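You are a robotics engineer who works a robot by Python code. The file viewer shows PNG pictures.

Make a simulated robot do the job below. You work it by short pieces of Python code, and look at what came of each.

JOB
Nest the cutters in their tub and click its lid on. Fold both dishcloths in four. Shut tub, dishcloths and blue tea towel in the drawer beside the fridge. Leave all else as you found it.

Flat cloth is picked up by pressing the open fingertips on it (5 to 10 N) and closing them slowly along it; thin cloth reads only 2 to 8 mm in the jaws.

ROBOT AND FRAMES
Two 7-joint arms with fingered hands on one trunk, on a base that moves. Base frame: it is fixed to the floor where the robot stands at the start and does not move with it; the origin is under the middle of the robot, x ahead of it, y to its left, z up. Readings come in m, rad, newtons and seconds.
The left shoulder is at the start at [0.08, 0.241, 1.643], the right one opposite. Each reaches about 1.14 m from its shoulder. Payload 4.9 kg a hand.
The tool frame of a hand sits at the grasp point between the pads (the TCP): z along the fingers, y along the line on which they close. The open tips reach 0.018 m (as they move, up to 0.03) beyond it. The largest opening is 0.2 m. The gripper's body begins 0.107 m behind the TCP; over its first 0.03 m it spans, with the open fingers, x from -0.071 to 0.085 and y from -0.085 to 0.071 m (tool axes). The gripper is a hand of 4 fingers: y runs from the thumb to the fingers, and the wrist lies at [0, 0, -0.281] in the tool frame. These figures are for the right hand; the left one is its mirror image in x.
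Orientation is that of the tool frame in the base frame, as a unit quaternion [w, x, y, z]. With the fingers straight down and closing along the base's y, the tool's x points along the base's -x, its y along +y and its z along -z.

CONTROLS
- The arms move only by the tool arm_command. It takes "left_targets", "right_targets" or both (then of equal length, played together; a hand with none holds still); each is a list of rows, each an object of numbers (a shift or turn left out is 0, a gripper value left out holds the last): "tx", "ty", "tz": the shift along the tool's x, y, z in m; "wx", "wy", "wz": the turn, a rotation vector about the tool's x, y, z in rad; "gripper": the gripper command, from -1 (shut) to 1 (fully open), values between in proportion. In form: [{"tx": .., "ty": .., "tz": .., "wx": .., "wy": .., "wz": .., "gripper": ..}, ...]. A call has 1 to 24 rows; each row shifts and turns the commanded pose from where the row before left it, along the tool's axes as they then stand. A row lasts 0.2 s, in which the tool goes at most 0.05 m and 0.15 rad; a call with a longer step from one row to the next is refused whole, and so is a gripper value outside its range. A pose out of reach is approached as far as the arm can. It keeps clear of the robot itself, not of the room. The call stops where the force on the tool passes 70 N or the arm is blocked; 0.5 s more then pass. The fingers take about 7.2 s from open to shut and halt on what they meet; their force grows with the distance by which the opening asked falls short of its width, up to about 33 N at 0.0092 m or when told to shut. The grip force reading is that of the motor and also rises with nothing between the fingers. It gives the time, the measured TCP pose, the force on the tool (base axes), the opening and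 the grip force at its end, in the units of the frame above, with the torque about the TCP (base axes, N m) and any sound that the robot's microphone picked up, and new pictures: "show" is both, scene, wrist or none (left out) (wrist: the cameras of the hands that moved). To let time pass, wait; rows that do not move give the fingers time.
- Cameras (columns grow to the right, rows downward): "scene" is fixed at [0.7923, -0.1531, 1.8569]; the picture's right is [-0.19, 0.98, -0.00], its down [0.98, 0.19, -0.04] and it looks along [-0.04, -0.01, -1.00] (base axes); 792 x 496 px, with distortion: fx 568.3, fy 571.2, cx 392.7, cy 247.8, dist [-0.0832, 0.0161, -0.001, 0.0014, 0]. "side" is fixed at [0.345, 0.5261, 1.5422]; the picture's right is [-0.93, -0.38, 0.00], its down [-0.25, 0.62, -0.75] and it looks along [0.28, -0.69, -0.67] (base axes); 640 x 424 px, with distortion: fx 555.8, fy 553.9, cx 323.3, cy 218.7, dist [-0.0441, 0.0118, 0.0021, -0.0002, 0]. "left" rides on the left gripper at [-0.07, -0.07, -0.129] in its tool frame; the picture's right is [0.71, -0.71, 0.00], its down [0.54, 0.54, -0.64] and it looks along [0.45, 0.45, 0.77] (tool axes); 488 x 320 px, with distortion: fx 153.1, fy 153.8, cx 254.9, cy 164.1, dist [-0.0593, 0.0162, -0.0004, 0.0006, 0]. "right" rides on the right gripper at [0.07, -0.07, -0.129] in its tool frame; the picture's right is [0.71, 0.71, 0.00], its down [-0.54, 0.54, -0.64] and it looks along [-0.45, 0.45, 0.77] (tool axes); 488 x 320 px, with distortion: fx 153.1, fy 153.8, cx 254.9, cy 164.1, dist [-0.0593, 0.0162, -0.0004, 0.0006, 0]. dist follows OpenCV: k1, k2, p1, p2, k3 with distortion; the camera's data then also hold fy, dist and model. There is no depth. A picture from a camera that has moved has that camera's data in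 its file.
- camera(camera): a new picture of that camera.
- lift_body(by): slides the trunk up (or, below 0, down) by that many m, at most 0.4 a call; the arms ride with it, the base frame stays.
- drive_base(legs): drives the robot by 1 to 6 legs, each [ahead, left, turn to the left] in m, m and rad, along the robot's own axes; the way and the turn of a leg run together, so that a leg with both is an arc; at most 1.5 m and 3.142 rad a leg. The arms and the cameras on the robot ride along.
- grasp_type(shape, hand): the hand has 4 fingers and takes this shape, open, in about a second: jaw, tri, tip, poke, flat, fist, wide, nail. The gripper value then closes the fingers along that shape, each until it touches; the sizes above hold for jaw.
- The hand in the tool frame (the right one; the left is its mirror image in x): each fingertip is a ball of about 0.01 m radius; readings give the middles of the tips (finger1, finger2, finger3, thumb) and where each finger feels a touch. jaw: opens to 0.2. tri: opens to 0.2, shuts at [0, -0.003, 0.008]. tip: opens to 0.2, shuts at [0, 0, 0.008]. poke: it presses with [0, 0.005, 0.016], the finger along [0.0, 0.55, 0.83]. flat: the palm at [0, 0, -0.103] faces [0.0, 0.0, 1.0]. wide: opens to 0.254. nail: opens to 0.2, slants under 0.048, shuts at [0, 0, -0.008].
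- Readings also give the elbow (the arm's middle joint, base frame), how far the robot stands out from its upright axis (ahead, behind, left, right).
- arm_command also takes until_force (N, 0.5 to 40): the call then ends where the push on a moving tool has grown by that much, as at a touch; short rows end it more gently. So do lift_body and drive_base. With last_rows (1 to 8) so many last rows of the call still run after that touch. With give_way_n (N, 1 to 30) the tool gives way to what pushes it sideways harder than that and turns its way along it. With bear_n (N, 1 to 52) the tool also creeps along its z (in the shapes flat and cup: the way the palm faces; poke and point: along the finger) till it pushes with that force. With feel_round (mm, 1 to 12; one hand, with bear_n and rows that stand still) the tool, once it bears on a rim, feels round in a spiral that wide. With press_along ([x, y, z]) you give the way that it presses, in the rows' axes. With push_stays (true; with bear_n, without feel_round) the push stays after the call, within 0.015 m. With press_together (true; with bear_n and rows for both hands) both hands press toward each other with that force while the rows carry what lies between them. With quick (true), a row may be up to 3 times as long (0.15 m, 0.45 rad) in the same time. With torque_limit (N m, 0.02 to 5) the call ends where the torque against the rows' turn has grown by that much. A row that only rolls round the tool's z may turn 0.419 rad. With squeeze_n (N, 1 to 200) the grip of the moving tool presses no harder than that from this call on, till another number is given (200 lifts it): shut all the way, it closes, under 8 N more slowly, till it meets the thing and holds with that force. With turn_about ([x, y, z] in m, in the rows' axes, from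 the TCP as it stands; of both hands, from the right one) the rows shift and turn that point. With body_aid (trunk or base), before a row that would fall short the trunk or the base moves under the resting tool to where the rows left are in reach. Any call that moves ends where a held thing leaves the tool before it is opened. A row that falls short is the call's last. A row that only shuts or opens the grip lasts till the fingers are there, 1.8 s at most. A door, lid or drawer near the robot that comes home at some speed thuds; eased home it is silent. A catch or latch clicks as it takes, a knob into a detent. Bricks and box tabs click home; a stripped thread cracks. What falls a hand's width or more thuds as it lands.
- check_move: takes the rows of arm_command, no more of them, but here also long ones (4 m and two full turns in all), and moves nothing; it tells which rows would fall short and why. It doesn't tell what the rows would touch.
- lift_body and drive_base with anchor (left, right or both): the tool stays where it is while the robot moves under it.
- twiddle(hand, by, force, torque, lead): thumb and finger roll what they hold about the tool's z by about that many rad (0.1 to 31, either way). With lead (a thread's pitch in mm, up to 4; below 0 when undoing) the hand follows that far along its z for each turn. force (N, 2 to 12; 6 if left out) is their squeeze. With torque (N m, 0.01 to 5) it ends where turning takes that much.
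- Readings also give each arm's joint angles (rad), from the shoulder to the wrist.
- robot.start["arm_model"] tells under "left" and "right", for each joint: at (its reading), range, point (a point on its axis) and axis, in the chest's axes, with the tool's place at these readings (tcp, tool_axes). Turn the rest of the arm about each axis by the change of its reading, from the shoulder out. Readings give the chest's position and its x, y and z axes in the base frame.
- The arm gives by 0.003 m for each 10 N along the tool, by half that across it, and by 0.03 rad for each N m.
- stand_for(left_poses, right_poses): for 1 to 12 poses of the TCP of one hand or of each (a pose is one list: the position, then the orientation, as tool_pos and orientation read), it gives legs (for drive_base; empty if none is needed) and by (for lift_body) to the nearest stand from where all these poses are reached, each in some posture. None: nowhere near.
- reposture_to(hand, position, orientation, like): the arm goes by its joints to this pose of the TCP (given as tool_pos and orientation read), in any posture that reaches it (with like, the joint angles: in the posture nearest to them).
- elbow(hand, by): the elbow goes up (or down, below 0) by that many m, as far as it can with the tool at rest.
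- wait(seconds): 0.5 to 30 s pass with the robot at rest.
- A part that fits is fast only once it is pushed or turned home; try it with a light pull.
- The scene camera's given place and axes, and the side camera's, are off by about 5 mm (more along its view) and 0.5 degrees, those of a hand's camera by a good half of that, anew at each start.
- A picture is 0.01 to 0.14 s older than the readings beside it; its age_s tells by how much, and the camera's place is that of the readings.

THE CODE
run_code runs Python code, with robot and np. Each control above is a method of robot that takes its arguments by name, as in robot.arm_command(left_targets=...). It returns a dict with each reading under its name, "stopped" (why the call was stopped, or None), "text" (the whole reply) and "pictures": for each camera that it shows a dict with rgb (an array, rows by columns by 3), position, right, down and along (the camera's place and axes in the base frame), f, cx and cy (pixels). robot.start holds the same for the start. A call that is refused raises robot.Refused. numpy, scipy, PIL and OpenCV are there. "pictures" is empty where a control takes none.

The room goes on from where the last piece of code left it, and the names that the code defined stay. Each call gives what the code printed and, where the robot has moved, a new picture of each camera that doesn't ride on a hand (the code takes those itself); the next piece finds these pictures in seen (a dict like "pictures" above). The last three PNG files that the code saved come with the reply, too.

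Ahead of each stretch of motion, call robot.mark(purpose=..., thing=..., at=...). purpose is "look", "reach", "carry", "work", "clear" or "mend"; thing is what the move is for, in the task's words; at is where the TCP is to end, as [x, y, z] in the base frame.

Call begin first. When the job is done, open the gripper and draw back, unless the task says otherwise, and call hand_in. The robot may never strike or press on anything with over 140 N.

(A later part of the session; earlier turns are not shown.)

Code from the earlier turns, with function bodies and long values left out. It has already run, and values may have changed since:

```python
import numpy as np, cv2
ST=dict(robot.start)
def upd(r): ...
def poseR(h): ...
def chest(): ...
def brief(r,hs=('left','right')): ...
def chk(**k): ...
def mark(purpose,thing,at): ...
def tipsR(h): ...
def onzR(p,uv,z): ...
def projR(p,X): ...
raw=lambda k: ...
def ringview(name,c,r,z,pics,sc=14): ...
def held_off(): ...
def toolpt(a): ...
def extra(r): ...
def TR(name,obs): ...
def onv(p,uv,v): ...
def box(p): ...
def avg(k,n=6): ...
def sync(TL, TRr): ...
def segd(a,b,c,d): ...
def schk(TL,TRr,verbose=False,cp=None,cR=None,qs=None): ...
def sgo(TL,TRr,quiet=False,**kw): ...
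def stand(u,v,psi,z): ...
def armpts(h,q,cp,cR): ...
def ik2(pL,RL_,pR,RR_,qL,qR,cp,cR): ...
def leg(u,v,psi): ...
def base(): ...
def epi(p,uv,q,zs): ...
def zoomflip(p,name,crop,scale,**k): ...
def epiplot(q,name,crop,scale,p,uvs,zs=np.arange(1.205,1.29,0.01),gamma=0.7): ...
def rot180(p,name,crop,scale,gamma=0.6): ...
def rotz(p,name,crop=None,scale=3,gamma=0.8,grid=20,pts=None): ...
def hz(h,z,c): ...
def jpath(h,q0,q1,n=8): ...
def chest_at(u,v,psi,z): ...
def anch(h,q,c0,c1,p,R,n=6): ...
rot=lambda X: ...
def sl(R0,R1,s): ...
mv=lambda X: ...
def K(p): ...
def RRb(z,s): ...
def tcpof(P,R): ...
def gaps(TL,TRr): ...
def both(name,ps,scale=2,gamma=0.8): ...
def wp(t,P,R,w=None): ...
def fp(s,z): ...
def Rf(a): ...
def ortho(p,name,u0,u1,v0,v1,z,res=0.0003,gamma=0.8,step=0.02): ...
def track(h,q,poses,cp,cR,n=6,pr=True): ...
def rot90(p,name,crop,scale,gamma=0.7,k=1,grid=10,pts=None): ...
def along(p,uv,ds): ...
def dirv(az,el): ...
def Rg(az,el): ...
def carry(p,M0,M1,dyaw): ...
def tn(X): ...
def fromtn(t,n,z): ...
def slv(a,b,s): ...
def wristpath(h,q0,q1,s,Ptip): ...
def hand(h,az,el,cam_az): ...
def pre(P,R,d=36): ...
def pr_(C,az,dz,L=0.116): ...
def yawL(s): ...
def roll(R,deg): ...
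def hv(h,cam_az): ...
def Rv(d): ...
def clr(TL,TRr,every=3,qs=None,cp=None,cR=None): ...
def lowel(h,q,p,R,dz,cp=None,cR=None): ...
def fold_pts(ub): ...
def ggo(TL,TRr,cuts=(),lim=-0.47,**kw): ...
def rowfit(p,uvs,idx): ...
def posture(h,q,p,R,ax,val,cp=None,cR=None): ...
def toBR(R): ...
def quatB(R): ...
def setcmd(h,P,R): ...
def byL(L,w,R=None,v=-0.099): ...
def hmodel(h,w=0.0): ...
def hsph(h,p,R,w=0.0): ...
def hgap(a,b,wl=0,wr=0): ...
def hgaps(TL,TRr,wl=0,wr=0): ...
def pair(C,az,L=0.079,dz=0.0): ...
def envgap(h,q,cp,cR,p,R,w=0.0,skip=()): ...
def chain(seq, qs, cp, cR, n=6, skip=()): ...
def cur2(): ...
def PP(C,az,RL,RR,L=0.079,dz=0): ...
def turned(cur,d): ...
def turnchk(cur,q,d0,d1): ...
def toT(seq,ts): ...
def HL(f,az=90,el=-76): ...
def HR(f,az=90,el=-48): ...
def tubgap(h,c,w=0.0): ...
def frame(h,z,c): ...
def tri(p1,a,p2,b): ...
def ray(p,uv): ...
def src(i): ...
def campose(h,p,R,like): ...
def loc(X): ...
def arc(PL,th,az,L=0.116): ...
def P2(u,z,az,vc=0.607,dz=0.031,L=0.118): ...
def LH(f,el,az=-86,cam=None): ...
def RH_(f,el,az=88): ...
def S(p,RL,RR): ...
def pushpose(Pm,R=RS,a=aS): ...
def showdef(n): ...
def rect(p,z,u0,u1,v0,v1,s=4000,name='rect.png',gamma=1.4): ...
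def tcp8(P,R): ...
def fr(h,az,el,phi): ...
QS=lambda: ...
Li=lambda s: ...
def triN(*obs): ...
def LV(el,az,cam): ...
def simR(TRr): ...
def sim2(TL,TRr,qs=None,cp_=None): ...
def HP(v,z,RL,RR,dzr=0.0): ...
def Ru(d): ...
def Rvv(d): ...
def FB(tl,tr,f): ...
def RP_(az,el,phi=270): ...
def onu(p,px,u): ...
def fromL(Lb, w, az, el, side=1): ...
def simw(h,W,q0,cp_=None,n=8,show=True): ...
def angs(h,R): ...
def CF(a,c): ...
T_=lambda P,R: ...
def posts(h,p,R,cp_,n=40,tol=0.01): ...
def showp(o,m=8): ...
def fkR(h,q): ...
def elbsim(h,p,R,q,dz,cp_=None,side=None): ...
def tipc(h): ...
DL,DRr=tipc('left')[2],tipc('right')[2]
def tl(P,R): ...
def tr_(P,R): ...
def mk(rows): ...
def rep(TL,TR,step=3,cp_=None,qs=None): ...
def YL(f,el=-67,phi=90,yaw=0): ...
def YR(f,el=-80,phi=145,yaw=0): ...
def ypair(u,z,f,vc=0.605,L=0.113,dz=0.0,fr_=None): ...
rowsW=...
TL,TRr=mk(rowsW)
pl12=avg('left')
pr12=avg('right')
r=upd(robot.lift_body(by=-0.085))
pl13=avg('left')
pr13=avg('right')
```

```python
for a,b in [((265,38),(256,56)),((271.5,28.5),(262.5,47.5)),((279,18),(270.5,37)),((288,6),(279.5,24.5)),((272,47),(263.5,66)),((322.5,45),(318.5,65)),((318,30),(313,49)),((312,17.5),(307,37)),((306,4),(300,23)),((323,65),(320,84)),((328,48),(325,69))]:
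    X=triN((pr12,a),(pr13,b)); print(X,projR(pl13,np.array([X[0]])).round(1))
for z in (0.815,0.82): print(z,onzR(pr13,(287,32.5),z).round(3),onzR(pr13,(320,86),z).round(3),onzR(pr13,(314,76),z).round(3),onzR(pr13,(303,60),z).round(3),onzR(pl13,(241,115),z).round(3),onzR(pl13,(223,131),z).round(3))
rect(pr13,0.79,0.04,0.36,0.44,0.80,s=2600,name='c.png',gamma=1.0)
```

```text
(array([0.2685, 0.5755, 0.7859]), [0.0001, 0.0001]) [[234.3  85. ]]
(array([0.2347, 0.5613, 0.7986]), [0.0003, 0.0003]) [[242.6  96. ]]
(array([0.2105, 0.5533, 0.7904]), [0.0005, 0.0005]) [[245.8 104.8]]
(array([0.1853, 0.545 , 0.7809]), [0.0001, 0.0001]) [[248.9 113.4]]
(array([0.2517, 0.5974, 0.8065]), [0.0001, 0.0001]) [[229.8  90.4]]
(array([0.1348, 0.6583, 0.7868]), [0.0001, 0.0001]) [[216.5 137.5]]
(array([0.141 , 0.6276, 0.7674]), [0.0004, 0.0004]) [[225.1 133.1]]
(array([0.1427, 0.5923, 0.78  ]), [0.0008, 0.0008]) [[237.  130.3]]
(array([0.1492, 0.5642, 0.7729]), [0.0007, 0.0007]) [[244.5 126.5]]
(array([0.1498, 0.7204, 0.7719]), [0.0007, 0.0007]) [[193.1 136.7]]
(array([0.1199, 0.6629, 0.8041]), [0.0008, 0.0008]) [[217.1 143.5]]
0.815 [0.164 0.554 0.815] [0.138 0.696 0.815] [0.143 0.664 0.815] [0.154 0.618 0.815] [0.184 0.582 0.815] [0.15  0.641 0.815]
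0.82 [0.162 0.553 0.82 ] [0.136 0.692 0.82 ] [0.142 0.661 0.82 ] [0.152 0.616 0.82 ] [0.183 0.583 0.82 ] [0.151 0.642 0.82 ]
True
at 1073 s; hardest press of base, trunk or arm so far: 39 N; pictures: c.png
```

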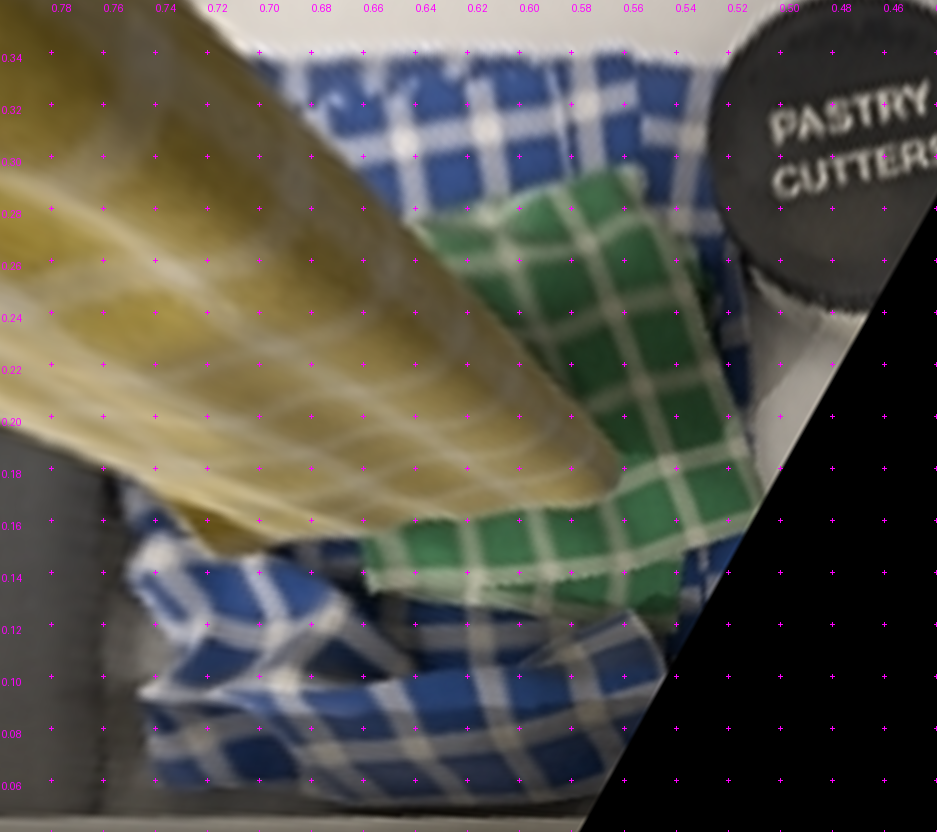

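```python
def mk2(rows):
    # rows: (t, mid tips, yaw, fL, fR, L, dz)
    TL=[];TR=[]
    for t,M,yaw,fL,fR,L_,dz in rows:
        d=dirv(90+yaw,0)*np.sqrt(L_*L_-dz*dz)+np.array([0,0,dz]); M=np.array(M,float)
        TL.append((t,*tl(M+d/2,YL(fL,-66,90,yaw)),None)); TR.append((t,*tr_(M-d/2,YR(fR,-77,145,yaw)),None))
    return TL,TR
rowsW=[(4,(0.130,0.586,1.073),0,24,29,0.113,0.0),
(8,(0.160,0.591,1.054),4,21,26,0.113,0.0),
(12,(0.200,0.599,1.028),9,18,22,0.113,0.002),
(18,(0.258,0.611,0.986),12,15,17,0.113,0.004),
(24,(0.305,0.621,0.948),12,15,15,0.113,0.006)]
TL,TRr=mk2(rowsW); out=rep(TL,TRr,step=4); schk(TL,TRr)
```

```text
4 [ 1.4  1.1 -1.7  1.8 -1.5  1.2 -1.2] [-0.37  0.65  1.35] | [-1.   0.4 -0.1  1.7 -0.5 -1.9 -0.3] [0.05 0.09 1.15] arm 0.28 hg 0.038 sp 0.113
8 [ 1.4  1.1 -1.8  1.8 -1.6  1.2 -1.1] [-0.34  0.66  1.34] | [-0.9  0.4 -0.1  1.7 -0.4 -1.8 -0.4] [0.06 0.08 1.15] arm 0.28 hg 0.038 sp 0.113
12 [ 1.3  1.1 -1.7  1.7 -1.6  1.2 -0.9] [-0.31  0.66  1.34] | [-0.8  0.4 -0.   1.7 -0.3 -1.7 -0.5] [0.08 0.08 1.14] arm 0.28 hg 0.038 sp 0.113
16 [ 1.2  1.1 -1.7  1.6 -1.6  1.2 -0.9] [-0.26  0.67  1.33] | [-0.8  0.4  0.   1.6 -0.2 -1.6 -0.7] [0.1  0.08 1.15] arm 0.28 hg 0.039 sp 0.113
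20 [ 1.   1.1 -1.7  1.4 -1.6  1.1 -0.9] [-0.21  0.66  1.32] | [-0.7  0.4  0.1  1.5 -0.1 -1.5 -0.7] [0.11 0.09 1.15] arm 0.28 hg 0.039 sp 0.113
24 [ 1.   1.  -1.7  1.3 -1.6  1.1 -1. ] [-0.18  0.66  1.32] | [-0.7  0.4  0.1  1.4 -0.1 -1.5 -0.8] [0.12 0.1  1.16] arm 0.28 hg 0.039 sp 0.113
err 0.000 dq 0.04 armmin 0.27 hgmin 0.038 sp 0.113..0.113 elbow v min 0.075
left 24 max step 0.013 0.028
right 24 max step 0.014 0.031
min hand gap 0.149
['every row is in reach']
at 1073 s; hardest press of base, trunk or arm so far: 39 N; pictures: scene, side
```

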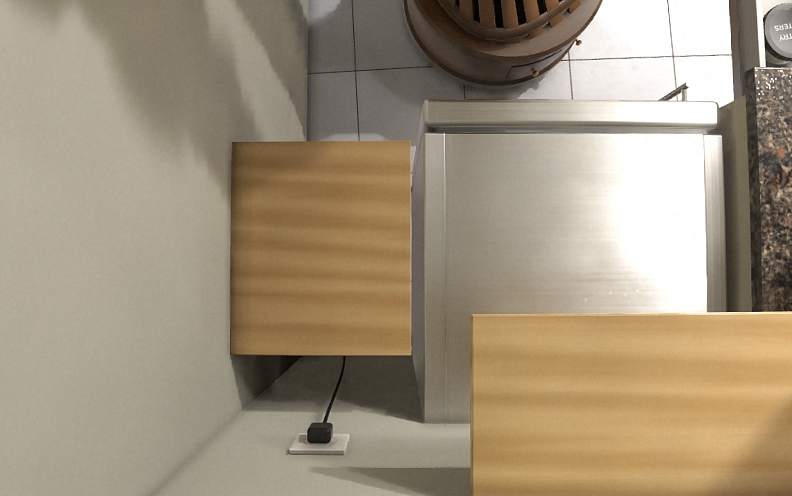

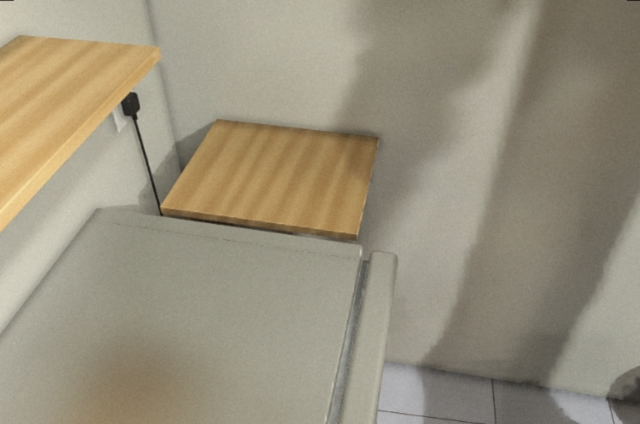

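```python
TL,TRr=mk2(rowsW[:3])
mark('work','yellow dishcloth',TL[-1][1])
r=ggo(TL,TRr,lim=-0.49)
pl14=avg('left'); pr14=avg('right')
print(tipsR('left').mean(0),tipsR('right').mean(0))
rot90(pl14,'l.png',(170,50,330,200),6,k=0,grid=10)
rot90(pr14,'r.png',(235,0,395,160),6,k=3,grid=10)
rect(pr14,0.79,0.04,0.36,0.44,0.80,s=2600,name='c.png',gamma=1.0)
```

```text
t=1076.0 stopped: None {}
  left pos [0.1893 0.6563 1.0323] F [-0.7 -0.2 -0.4] w 0.0148 gf 22.2 elb [-0.307  0.657  1.344] {}
  right pos [0.2051 0.5401 1.0372] F [-0.3 -0.  -0.6] w 0.0 gf 22.1 elb [0.086 0.07  1.143] {}
[0.1911 0.6537 1.0286] [0.2094 0.545  1.027 ]
True
at 1076 s; hardest press of base, trunk or arm so far: 39 N; pictures: scene, side, l.png, r.png, c.png
```

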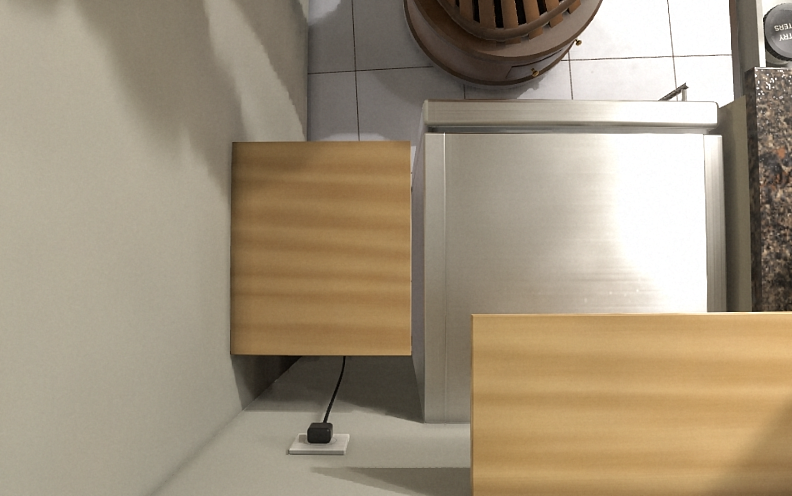

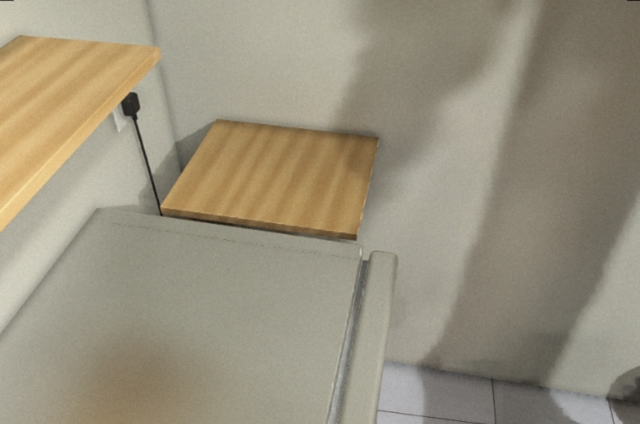

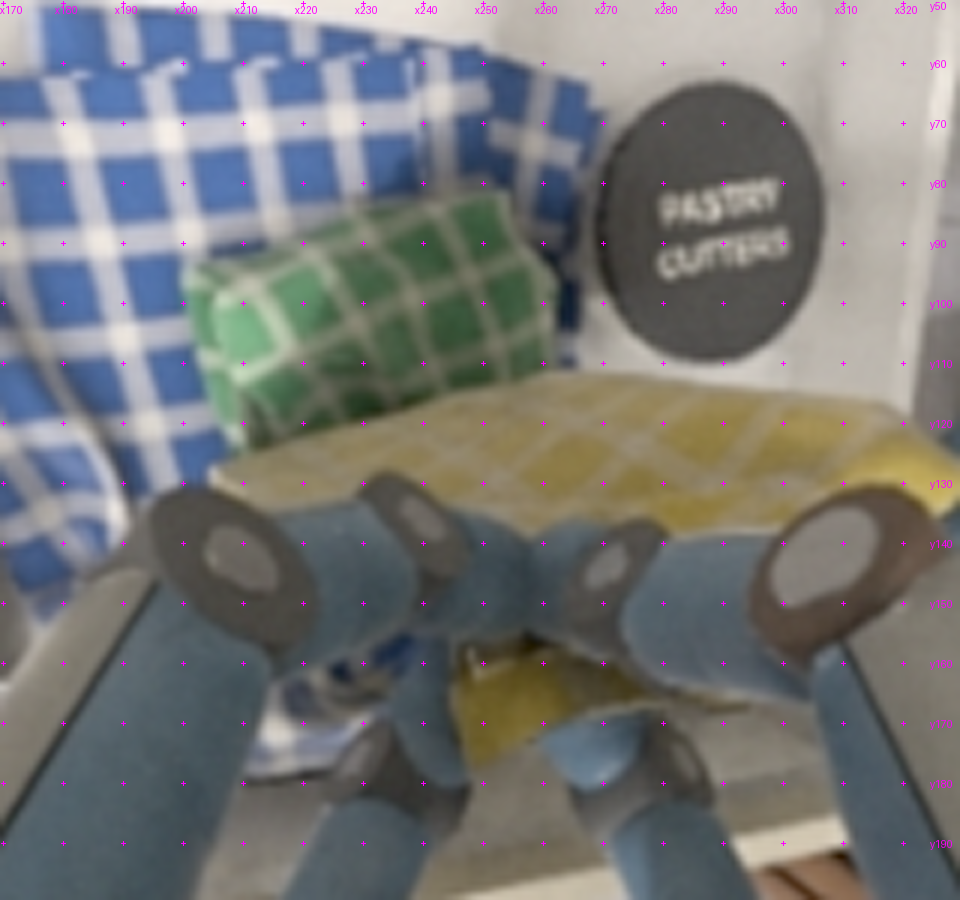

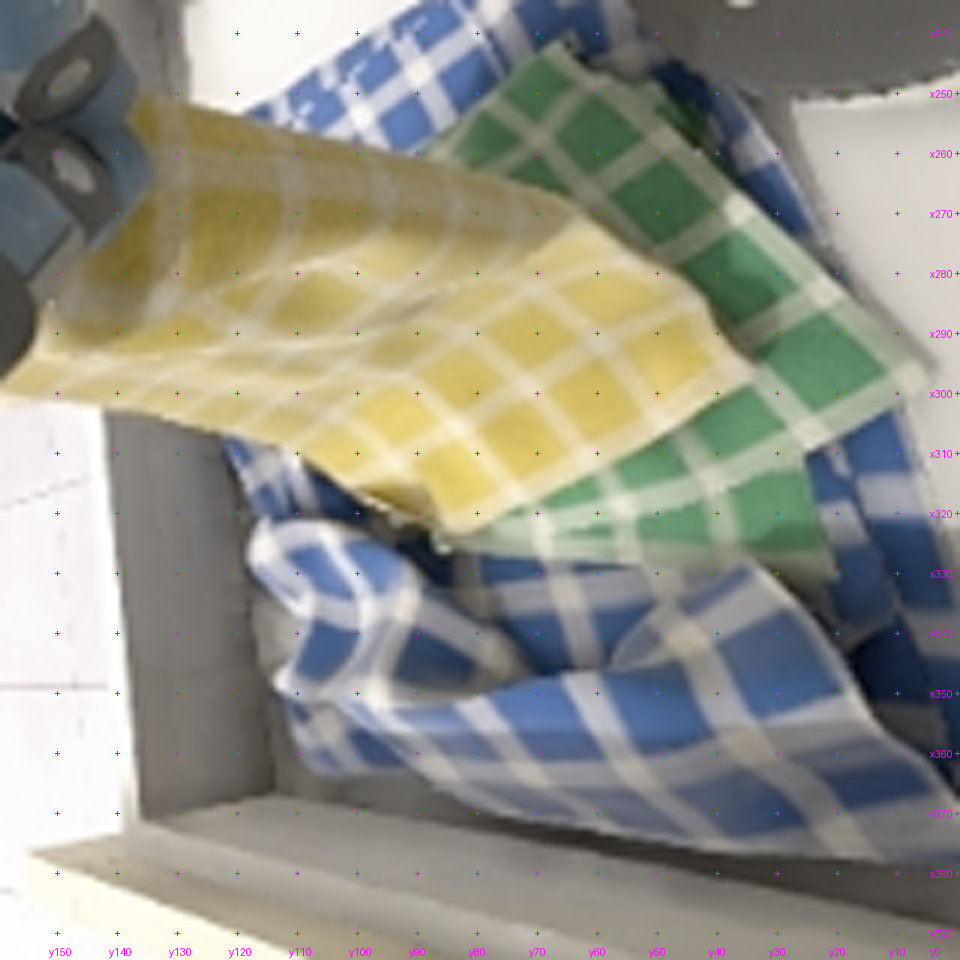

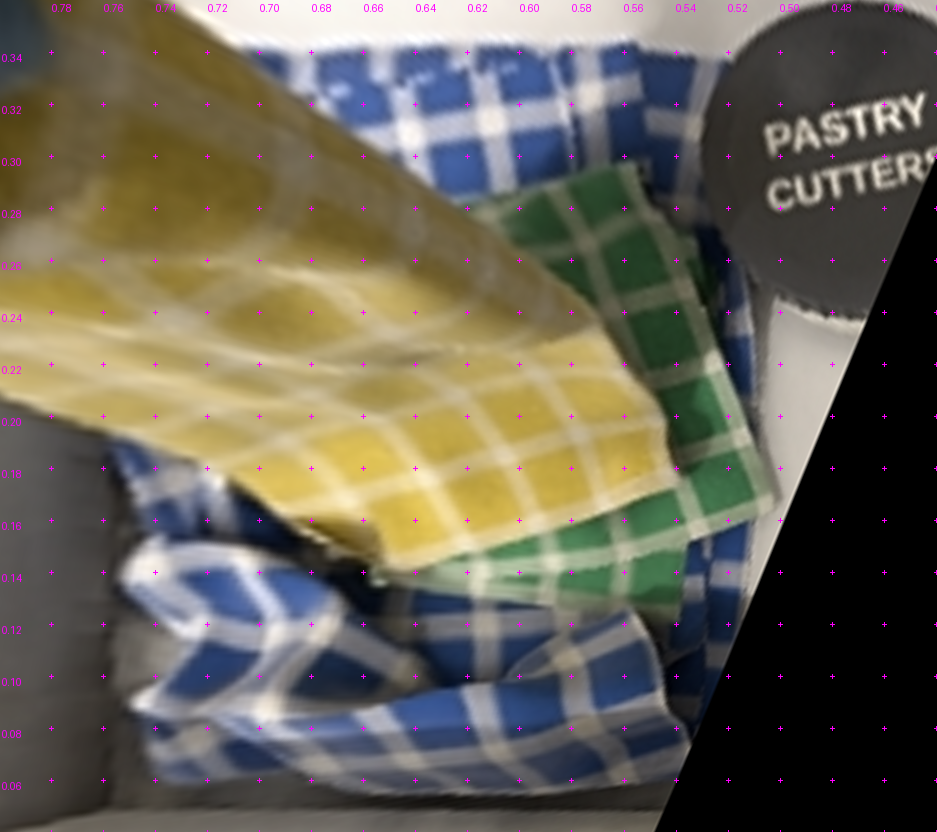

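```python
rowsW=[(6,(0.256,0.612,0.986),13,15,17,0.113,0.004),
(12,(0.303,0.623,0.950),14,15,15,0.113,0.006)]
TL,TRr=mk2(rowsW); out=rep(TL,TRr,step=6)
mark('work','yellow dishcloth',TL[-1][1])
r=ggo(TL,TRr,lim=-0.49)
pl15=avg('left'); pr15=avg('right')
print(tipsR('left').mean(0),tipsR('right').mean(0))
rot90(pl15,'l.png',(150,70,350,260),5,k=0,grid=10)
rot90(pr15,'r.png',(235,20,415,200),5.5,k=3,grid=10)
rect(pr15,0.79,0.04,0.36,0.44,0.80,s=2600,name='c.png',gamma=1.0)
```

```text
6 [ 1.1  1.1 -1.7  1.5 -1.6  1.1 -0.9] [-0.24  0.67  1.33] | [-0.7  0.4  0.   1.5 -0.2 -1.6 -0.7] [0.11 0.08 1.15] arm 0.28 hg 0.039 sp 0.113
12 [ 1.   1.1 -1.7  1.3 -1.6  1.1 -1. ] [-0.19  0.66  1.32] | [-0.7  0.4  0.1  1.4 -0.1 -1.5 -0.8] [0.13 0.1  1.16] arm 0.28 hg 0.039 sp 0.113
err 0.000 dq 0.04 armmin 0.28 hgmin 0.038 sp 0.113..0.113 elbow v min 0.075
t=1079.0 stopped: None {}
  left pos [0.2883 0.6794 0.9572] F [-0.2  0.2  0.1] w 0.0148 gf 22.0 elb [-0.189  0.655  1.32 ] {}
  right pos [0.3144 0.5644 0.9582] F [ 0.  -0.8 -0.7] w 0.0 gf 22.1 elb [0.13  0.091 1.158] {}
[0.2901 0.6769 0.9535] [0.3171 0.5693 0.9475]
True
at 1079 s; hardest press of base, trunk or arm so far: 39 N; pictures: scene, side, l.png, r.png, c.png
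```

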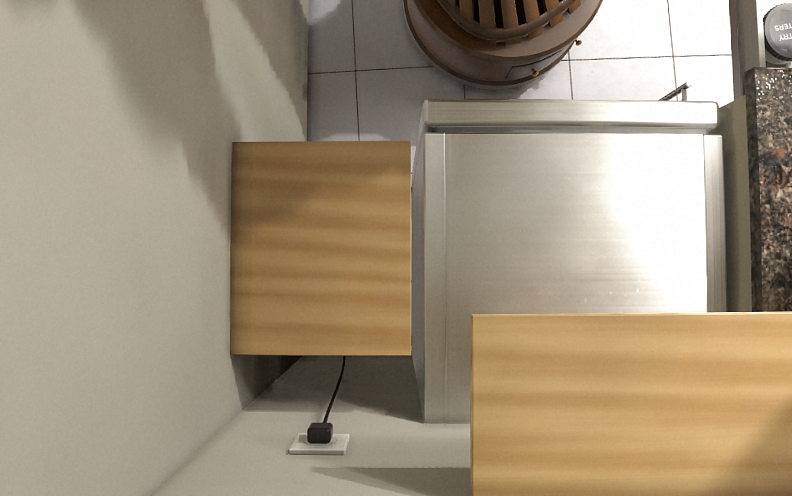

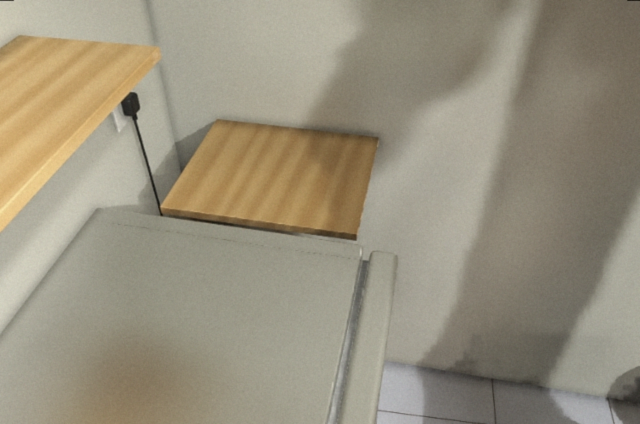

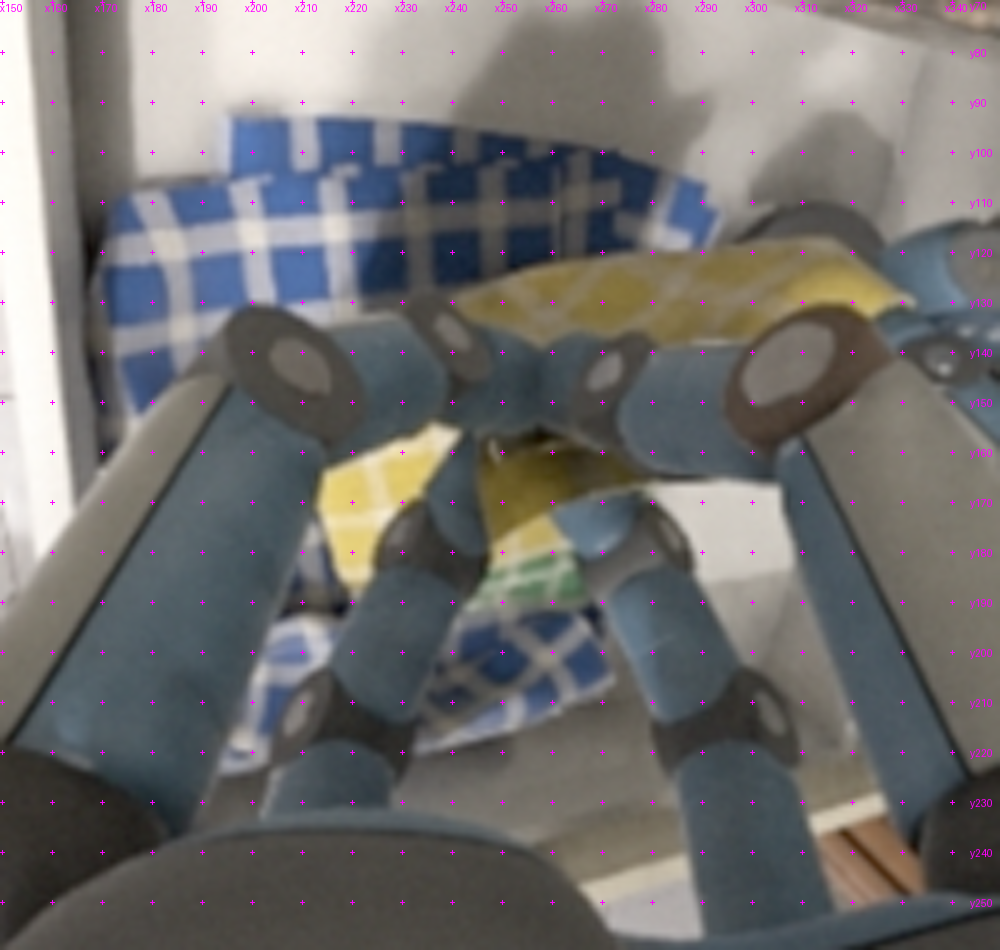

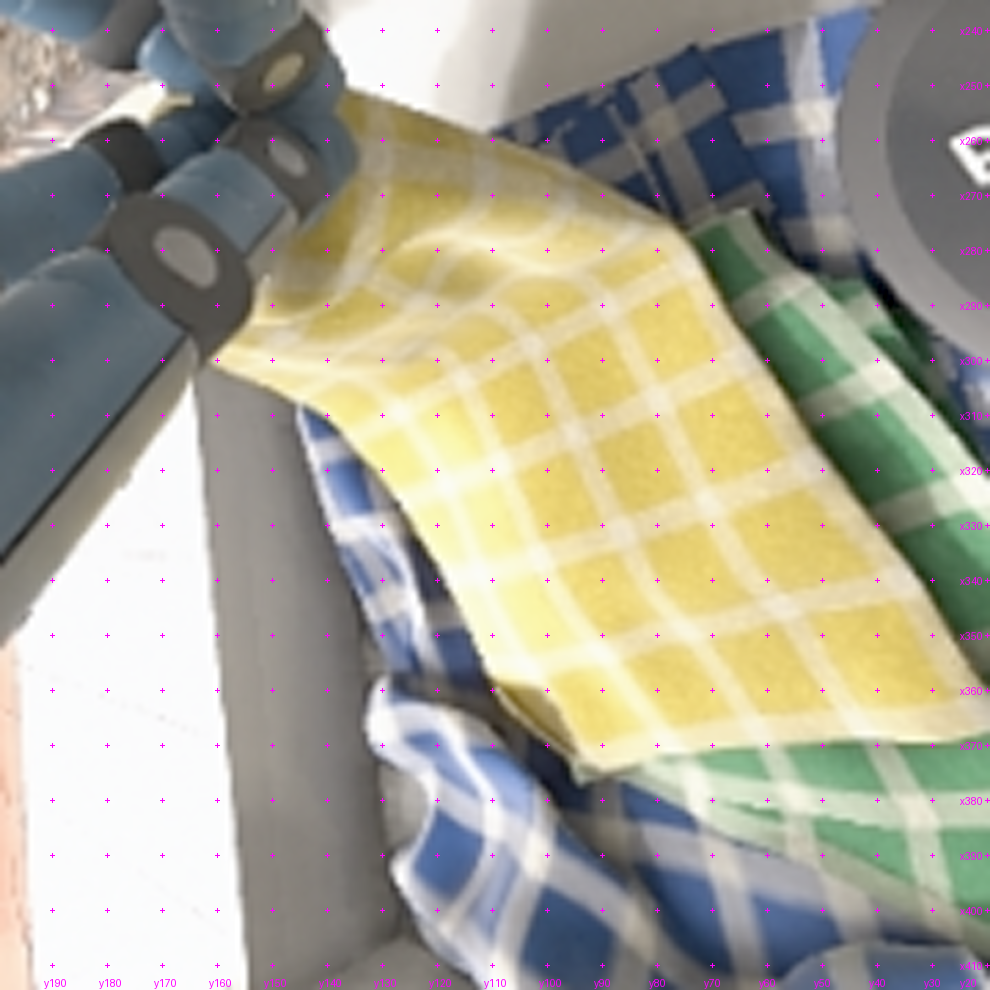

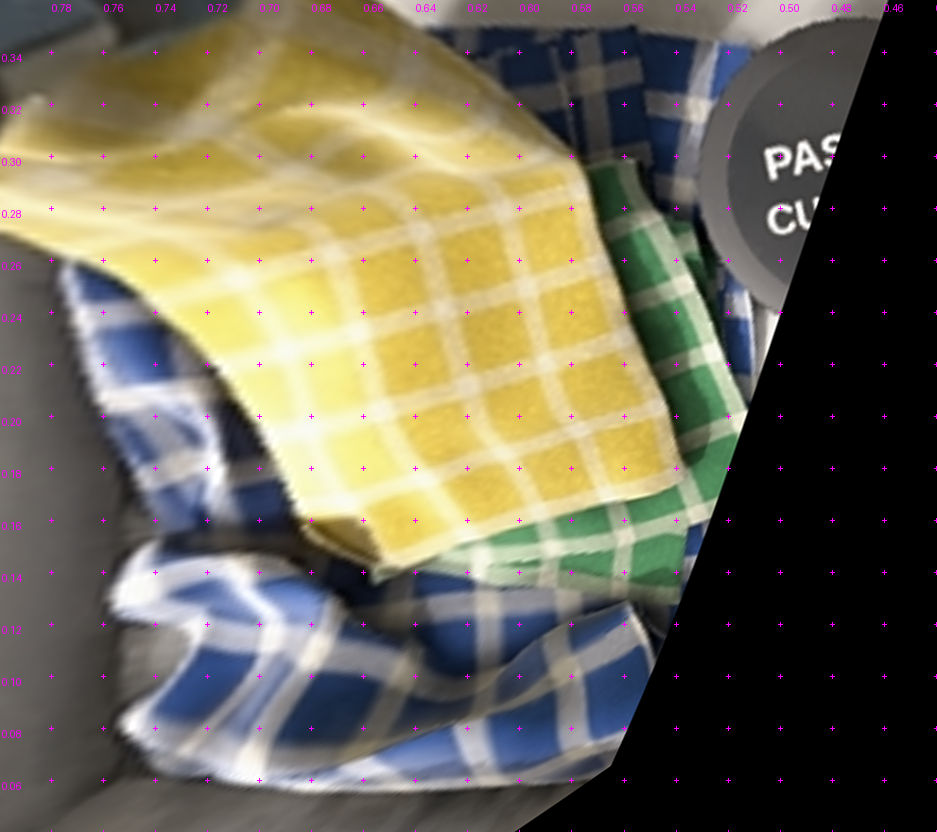

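```python
for nm,a,b in [('E0',(296.5,33.5),(367,17.5)),('endk9',(323.5,84),(374.5,92)),('k1s6',(287.5,48),(341.5,41)),('k1s7',(293,59),(345,58)),('k1s8',(299,71.5),(349.5,74)),('k1s9',(305,83),(353,90))]:
    print(nm,triN((pr14,a),(pr15,b)))
def egs(TL,TR,step=3):
    o=sync(TL,TR); out,em,dq,fd=sim2(TL,TR)
    for i in list(range(step-1,len(out),step)):
        print(i+1,*[(h,envgap(h,out[i][0][h],*chest(),*o[h][1][i])[0]) for h in ('left','right')])
rowsW=[(4,(0.316,0.636,0.923),14,20,20,0.113,0.005),
(9,(0.286,0.635,0.902),14,27,27,0.113,0.004),
(15,(0.232,0.625,0.868),14,33,33,0.113,0.004),
(21,(0.192,0.615,0.846),14,33,33,0.113,0.004),
(24,(0.174,0.611,0.836),14,33,33,0.113,0.004)]
TL,TRr=mk2(rowsW); out=rep(TL,TRr,step=4); egs(TL,TRr)
```

```text
E0 (array([0.1749, 0.538 , 0.7899]), [0.0005, 0.0005])
endk9 (array([0.1408, 0.6497, 0.7897]), [0.0003, 0.0003])
k1s6 (array([0.1981, 0.5607, 0.776 ]), [0.0002, 0.0002])
k1s7 (array([0.1922, 0.5828, 0.7807]), [0.0006, 0.0006])
k1s8 (array([0.1849, 0.6068, 0.7882]), [0.0002, 0.0002])
k1s9 (array([0.1772, 0.6338, 0.7932]), [0.0004, 0.0004])
4 [ 1.   1.  -1.7  1.2 -1.6  1.  -1.1] [-0.18  0.65  1.3 ] | [-0.7  0.4  0.   1.3 -0.2 -1.4 -0.8] [0.13 0.1  1.16] arm 0.28 hg 0.039 sp 0.113
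8 [ 1.1  0.9 -1.7  1.3 -1.6  1.  -1.2] [-0.22  0.63  1.27] | [-0.7  0.4 -0.   1.3 -0.3 -1.3 -0.7] [0.11 0.08 1.15] arm 0.28 hg 0.039 sp 0.113
12 [ 1.2  0.9 -1.7  1.3 -1.6  0.9 -1.3] [-0.27  0.61  1.25] | [-0.8  0.3 -0.1  1.3 -0.4 -1.2 -0.5] [0.1  0.07 1.14] arm 0.28 hg 0.039 sp 0.113
16 [ 1.3  0.8 -1.8  1.4 -1.6  0.9 -1.4] [-0.3   0.58  1.23] | [-0.8  0.3 -0.1  1.3 -0.5 -1.2 -0.4] [0.08 0.05 1.13] arm 0.28 hg 0.039 sp 0.113
20 [ 1.4  0.8 -1.8  1.4 -1.7  0.9 -1.4] [-0.32  0.57  1.23] | [-0.9  0.3 -0.1  1.3 -0.5 -1.2 -0.4] [0.08 0.05 1.13] arm 0.28 hg 0.039 sp 0.113
24 [ 1.5  0.8 -1.9  1.4 -1.6  0.9 -1.5] [-0.34  0.56  1.22] | [-0.9  0.3 -0.1  1.3 -0.5 -1.2 -0.3] [0.07 0.04 1.13] arm 0.28 hg 0.039 sp 0.113
err 0.000 dq 0.04 armmin 0.28 hgmin 0.039 sp 0.113..0.113 elbow v min 0.044
3 ('left', (0.074, 'counter')) ('right', (0.05, 'counter'))
6 ('left', (0.076, 'dside2')) ('right', (0.051, 'counter'))
9 ('left', (0.062, 'dside2')) ('right', (0.069, 'counter'))
12 ('left', (0.048, 'dside2')) ('right', (0.063, 'tub'))
15 ('left', (0.041, 'dside2')) ('right', (0.048, 'tub'))
18 ('left', (0.041, 'dside2')) ('right', (0.038, 'tub'))
21 ('left', (0.023, 'dfront')) ('right', (0.034, 'tub'))
24 ('left', (0.003, 'dfront')) ('right', (0.033, 'dfront'))
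at 1079 s; hardest press of base, trunk or arm so far: 39 N; pictures: none, as the robot has not moved
```

```python
rowsW=[(4,(0.316,0.636,0.923),14,19,21,0.113,0.005),
(9,(0.286,0.635,0.902),14,24,30,0.113,0.004),
(16,(0.228,0.624,0.866),15,28,38,0.113,0.004)]
TL,TRr=mk2(rowsW); out=rep(TL,TRr,step=8); egs(TL,TRr,4)
mark('work','yellow dishcloth',TL[-1][1])
r=ggo(TL,TRr,lim=-0.49)
pl16=avg('left'); pr16=avg('right')
print(tipsR('left').mean(0),tipsR('right').mean(0))
rot90(pl16,'l.png',(160,20,380,240),4.4,k=0,grid=10)
rot90(pr16,'r.png',(160,10,400,230),4.2,k=3,grid=10)
```

```text
8 [ 1.1  0.9 -1.7  1.3 -1.6  1.  -1.1] [-0.21  0.64  1.28] | [-0.7  0.4 -0.   1.3 -0.3 -1.3 -0.6] [0.11 0.08 1.15] arm 0.28 hg 0.038 sp 0.113
16 [ 1.3  0.9 -1.8  1.4 -1.7  0.9 -1.3] [-0.29  0.6   1.25] | [-0.8  0.3 -0.1  1.3 -0.6 -1.2 -0.4] [0.08 0.05 1.13] arm 0.28 hg 0.036 sp 0.113
err 0.000 dq 0.04 armmin 0.28 hgmin 0.036 sp 0.113..0.113 elbow v min 0.048
4 ('left', (0.071, 'counter')) ('right', (0.046, 'counter'))
8 ('left', (0.068, 'dside2')) ('right', (0.065, 'counter'))
12 ('left', (0.05, 'dside2')) ('right', (0.06, 'tub'))
16 ('left', (0.043, 'dside2')) ('right', (0.044, 'tub'))
t=1082.6 stopped: None {}
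  left pos [0.2112 0.6793 0.8715] F [-0.5 -0.   1.1] w 0.0148 gf 21.3 elb [-0.289  0.595  1.249] {}
  right pos [0.2363 0.5655 0.8735] F [ 0.  -1.   0.9] w 0.0 gf 21.8 elb [0.083 0.044 1.131] {}
[0.2138 0.6772 0.868 ] [0.2424 0.5715 0.8651]
at 1083 s; hardest press of base, trunk or arm so far: 39 N; pictures: scene, side, l.png, r.png
```

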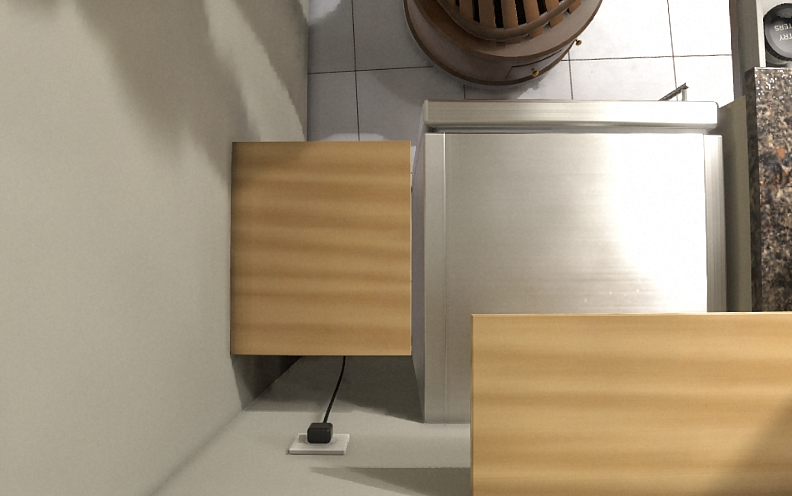

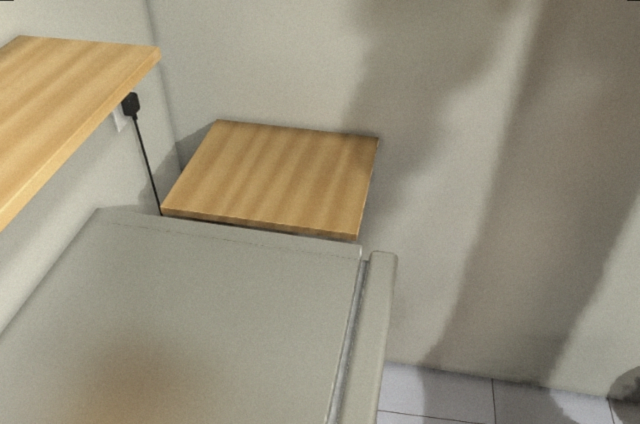

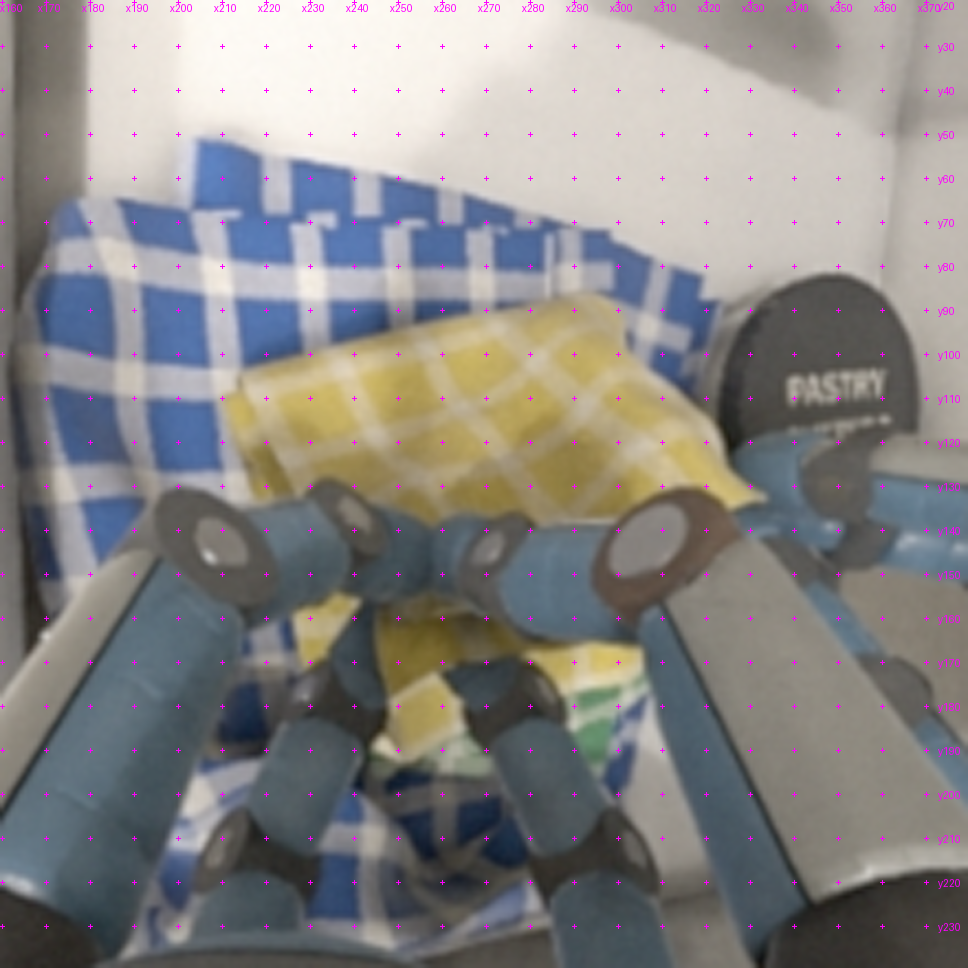

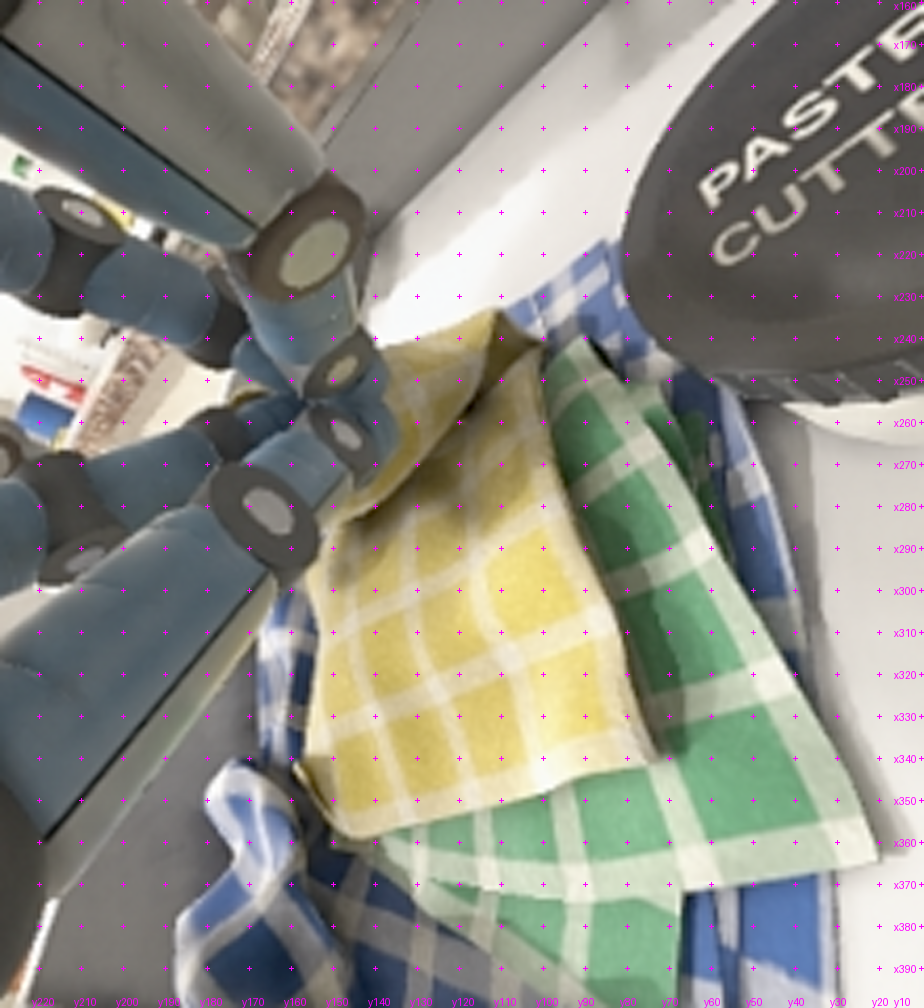

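```python
print('E0',triN((pr16,(340,71.5)),(pr15,(367,17.5))),'loop',triN((pr16,(233,110)),(pl16,(298,88))))
for z in (0.80,0.815,0.83): print(z,onzR(pl16,(214,104),z).round(3),onzR(pl16,(210,110),z).round(3),onzR(pl16,(297,86),z).round(3))
rect(pl16,0.815,0.08,0.38,0.48,0.78,s=3000,name='c.png',gamma=1.0)
rowsW=[(5,(0.194,0.616,0.846),15,27,40,0.113,0.006),
(9,(0.174,0.611,0.834),16,25,40,0.113,0.008)]
TL,TRr=mk2(rowsW); out=rep(TL,TRr,step=9); egs(TL,TRr,3)
print(TL[-1][1]+DL*TL[-1][2][:,2],TRr[-1][1]+DRr*TRr[-1][2][:,2])
```

```text
E0 (array([0.1758, 0.5364, 0.7889]), [0.0017, 0.0017]) loop (array([0.3166, 0.5828, 0.8009]), [0.0006, 0.0006])
0.8 [0.273 0.715 0.8  ] [0.265 0.72  0.8  ] [0.319 0.585 0.8  ]
0.815 [0.27  0.716 0.815] [0.262 0.721 0.815] [0.313 0.595 0.815]
0.83 [0.267 0.718 0.83 ] [0.26  0.722 0.83 ] [0.307 0.606 0.83 ]
True
9 [ 1.4  0.9 -1.9  1.4 -1.7  0.9 -1.2] [-0.32  0.59  1.24] | [-0.9  0.3 -0.2  1.2 -0.6 -1.2 -0.3] [0.07 0.04 1.13] arm 0.28 hg 0.035 sp 0.113
err 0.000 dq 0.03 armmin 0.28 hgmin 0.035 sp 0.112..0.113 elbow v min 0.037
3 ('left', (0.043, 'dside2')) ('right', (0.037, 'tub'))
6 ('left', (0.027, 'dfront')) ('right', (0.032, 'dfront'))
9 ('left', (0.014, 'dfront')) ('right', (0.017, 'dfront'))
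[0.1585 0.6652 0.838 ] [0.1895 0.5568 0.83  ]
at 1083 s; hardest press of base, trunk or arm so far: 39 N; pictures: c.png
```

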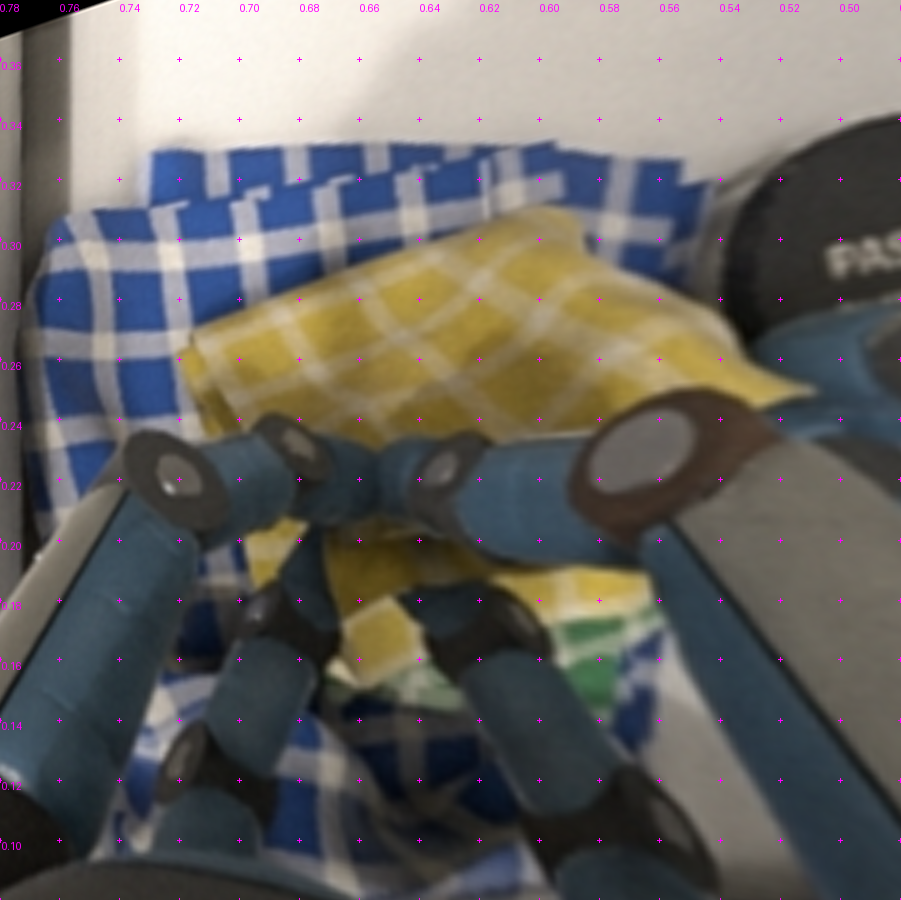

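```python
rowsW=[(5,(0.195,0.614,0.845),16,27,40,0.113,0.006),
(10,(0.1745,0.609,0.831),17,25,40,0.113,0.008)]
TL,TRr=mk2(rowsW); egs(TL,TRr,5)
mark('work','yellow dishcloth',TL[-1][1])
r=ggo(TL,TRr,lim=-0.49)
pl17=avg('left'); pr17=avg('right')
print(tipsR('left'),tipsR('right'))
rot90(pl17,'l.png',(160,20,380,240),4.4,k=0,grid=10)
rot90(pr17,'r.png',(150,20,370,240),4.4,k=3,grid=10)
rect(pl17,0.815,0.08,0.38,0.48,0.78,s=3000,name='c.png',gamma=1.0)
```

```text
5 ('left', (0.032, 'dfront')) ('right', (0.03, 'tub'))
10 ('left', (0.01, 'dfront')) ('right', (0.017, 'dfront'))
t=1085.2 stopped: None {}
  left pos [0.156  0.6642 0.8388] F [ 0.3 -0.5 -0.6] w 0.0148 gf 22.2 elb [-0.327  0.575  1.239] {}
  right pos [0.1842 0.5497 0.836 ] F [ 0.7 -0.7 -1.3] w 0.0 gf 21.7 elb [0.07  0.027 1.124] {}
[[0.1656 0.671  0.838 ]
 [0.1499 0.6671 0.8295]
 [0.1515 0.6535 0.8332]
 [0.1672 0.657  0.8402]] [[0.1834 0.5523 0.8196]
 [0.1869 0.5659 0.8287]
 [0.1985 0.5573 0.8354]
 [0.1927 0.5483 0.8277]]
True
at 1085 s; hardest press of base, trunk or arm so far: 39 N; pictures: scene, side, l.png, r.png, c.png
```

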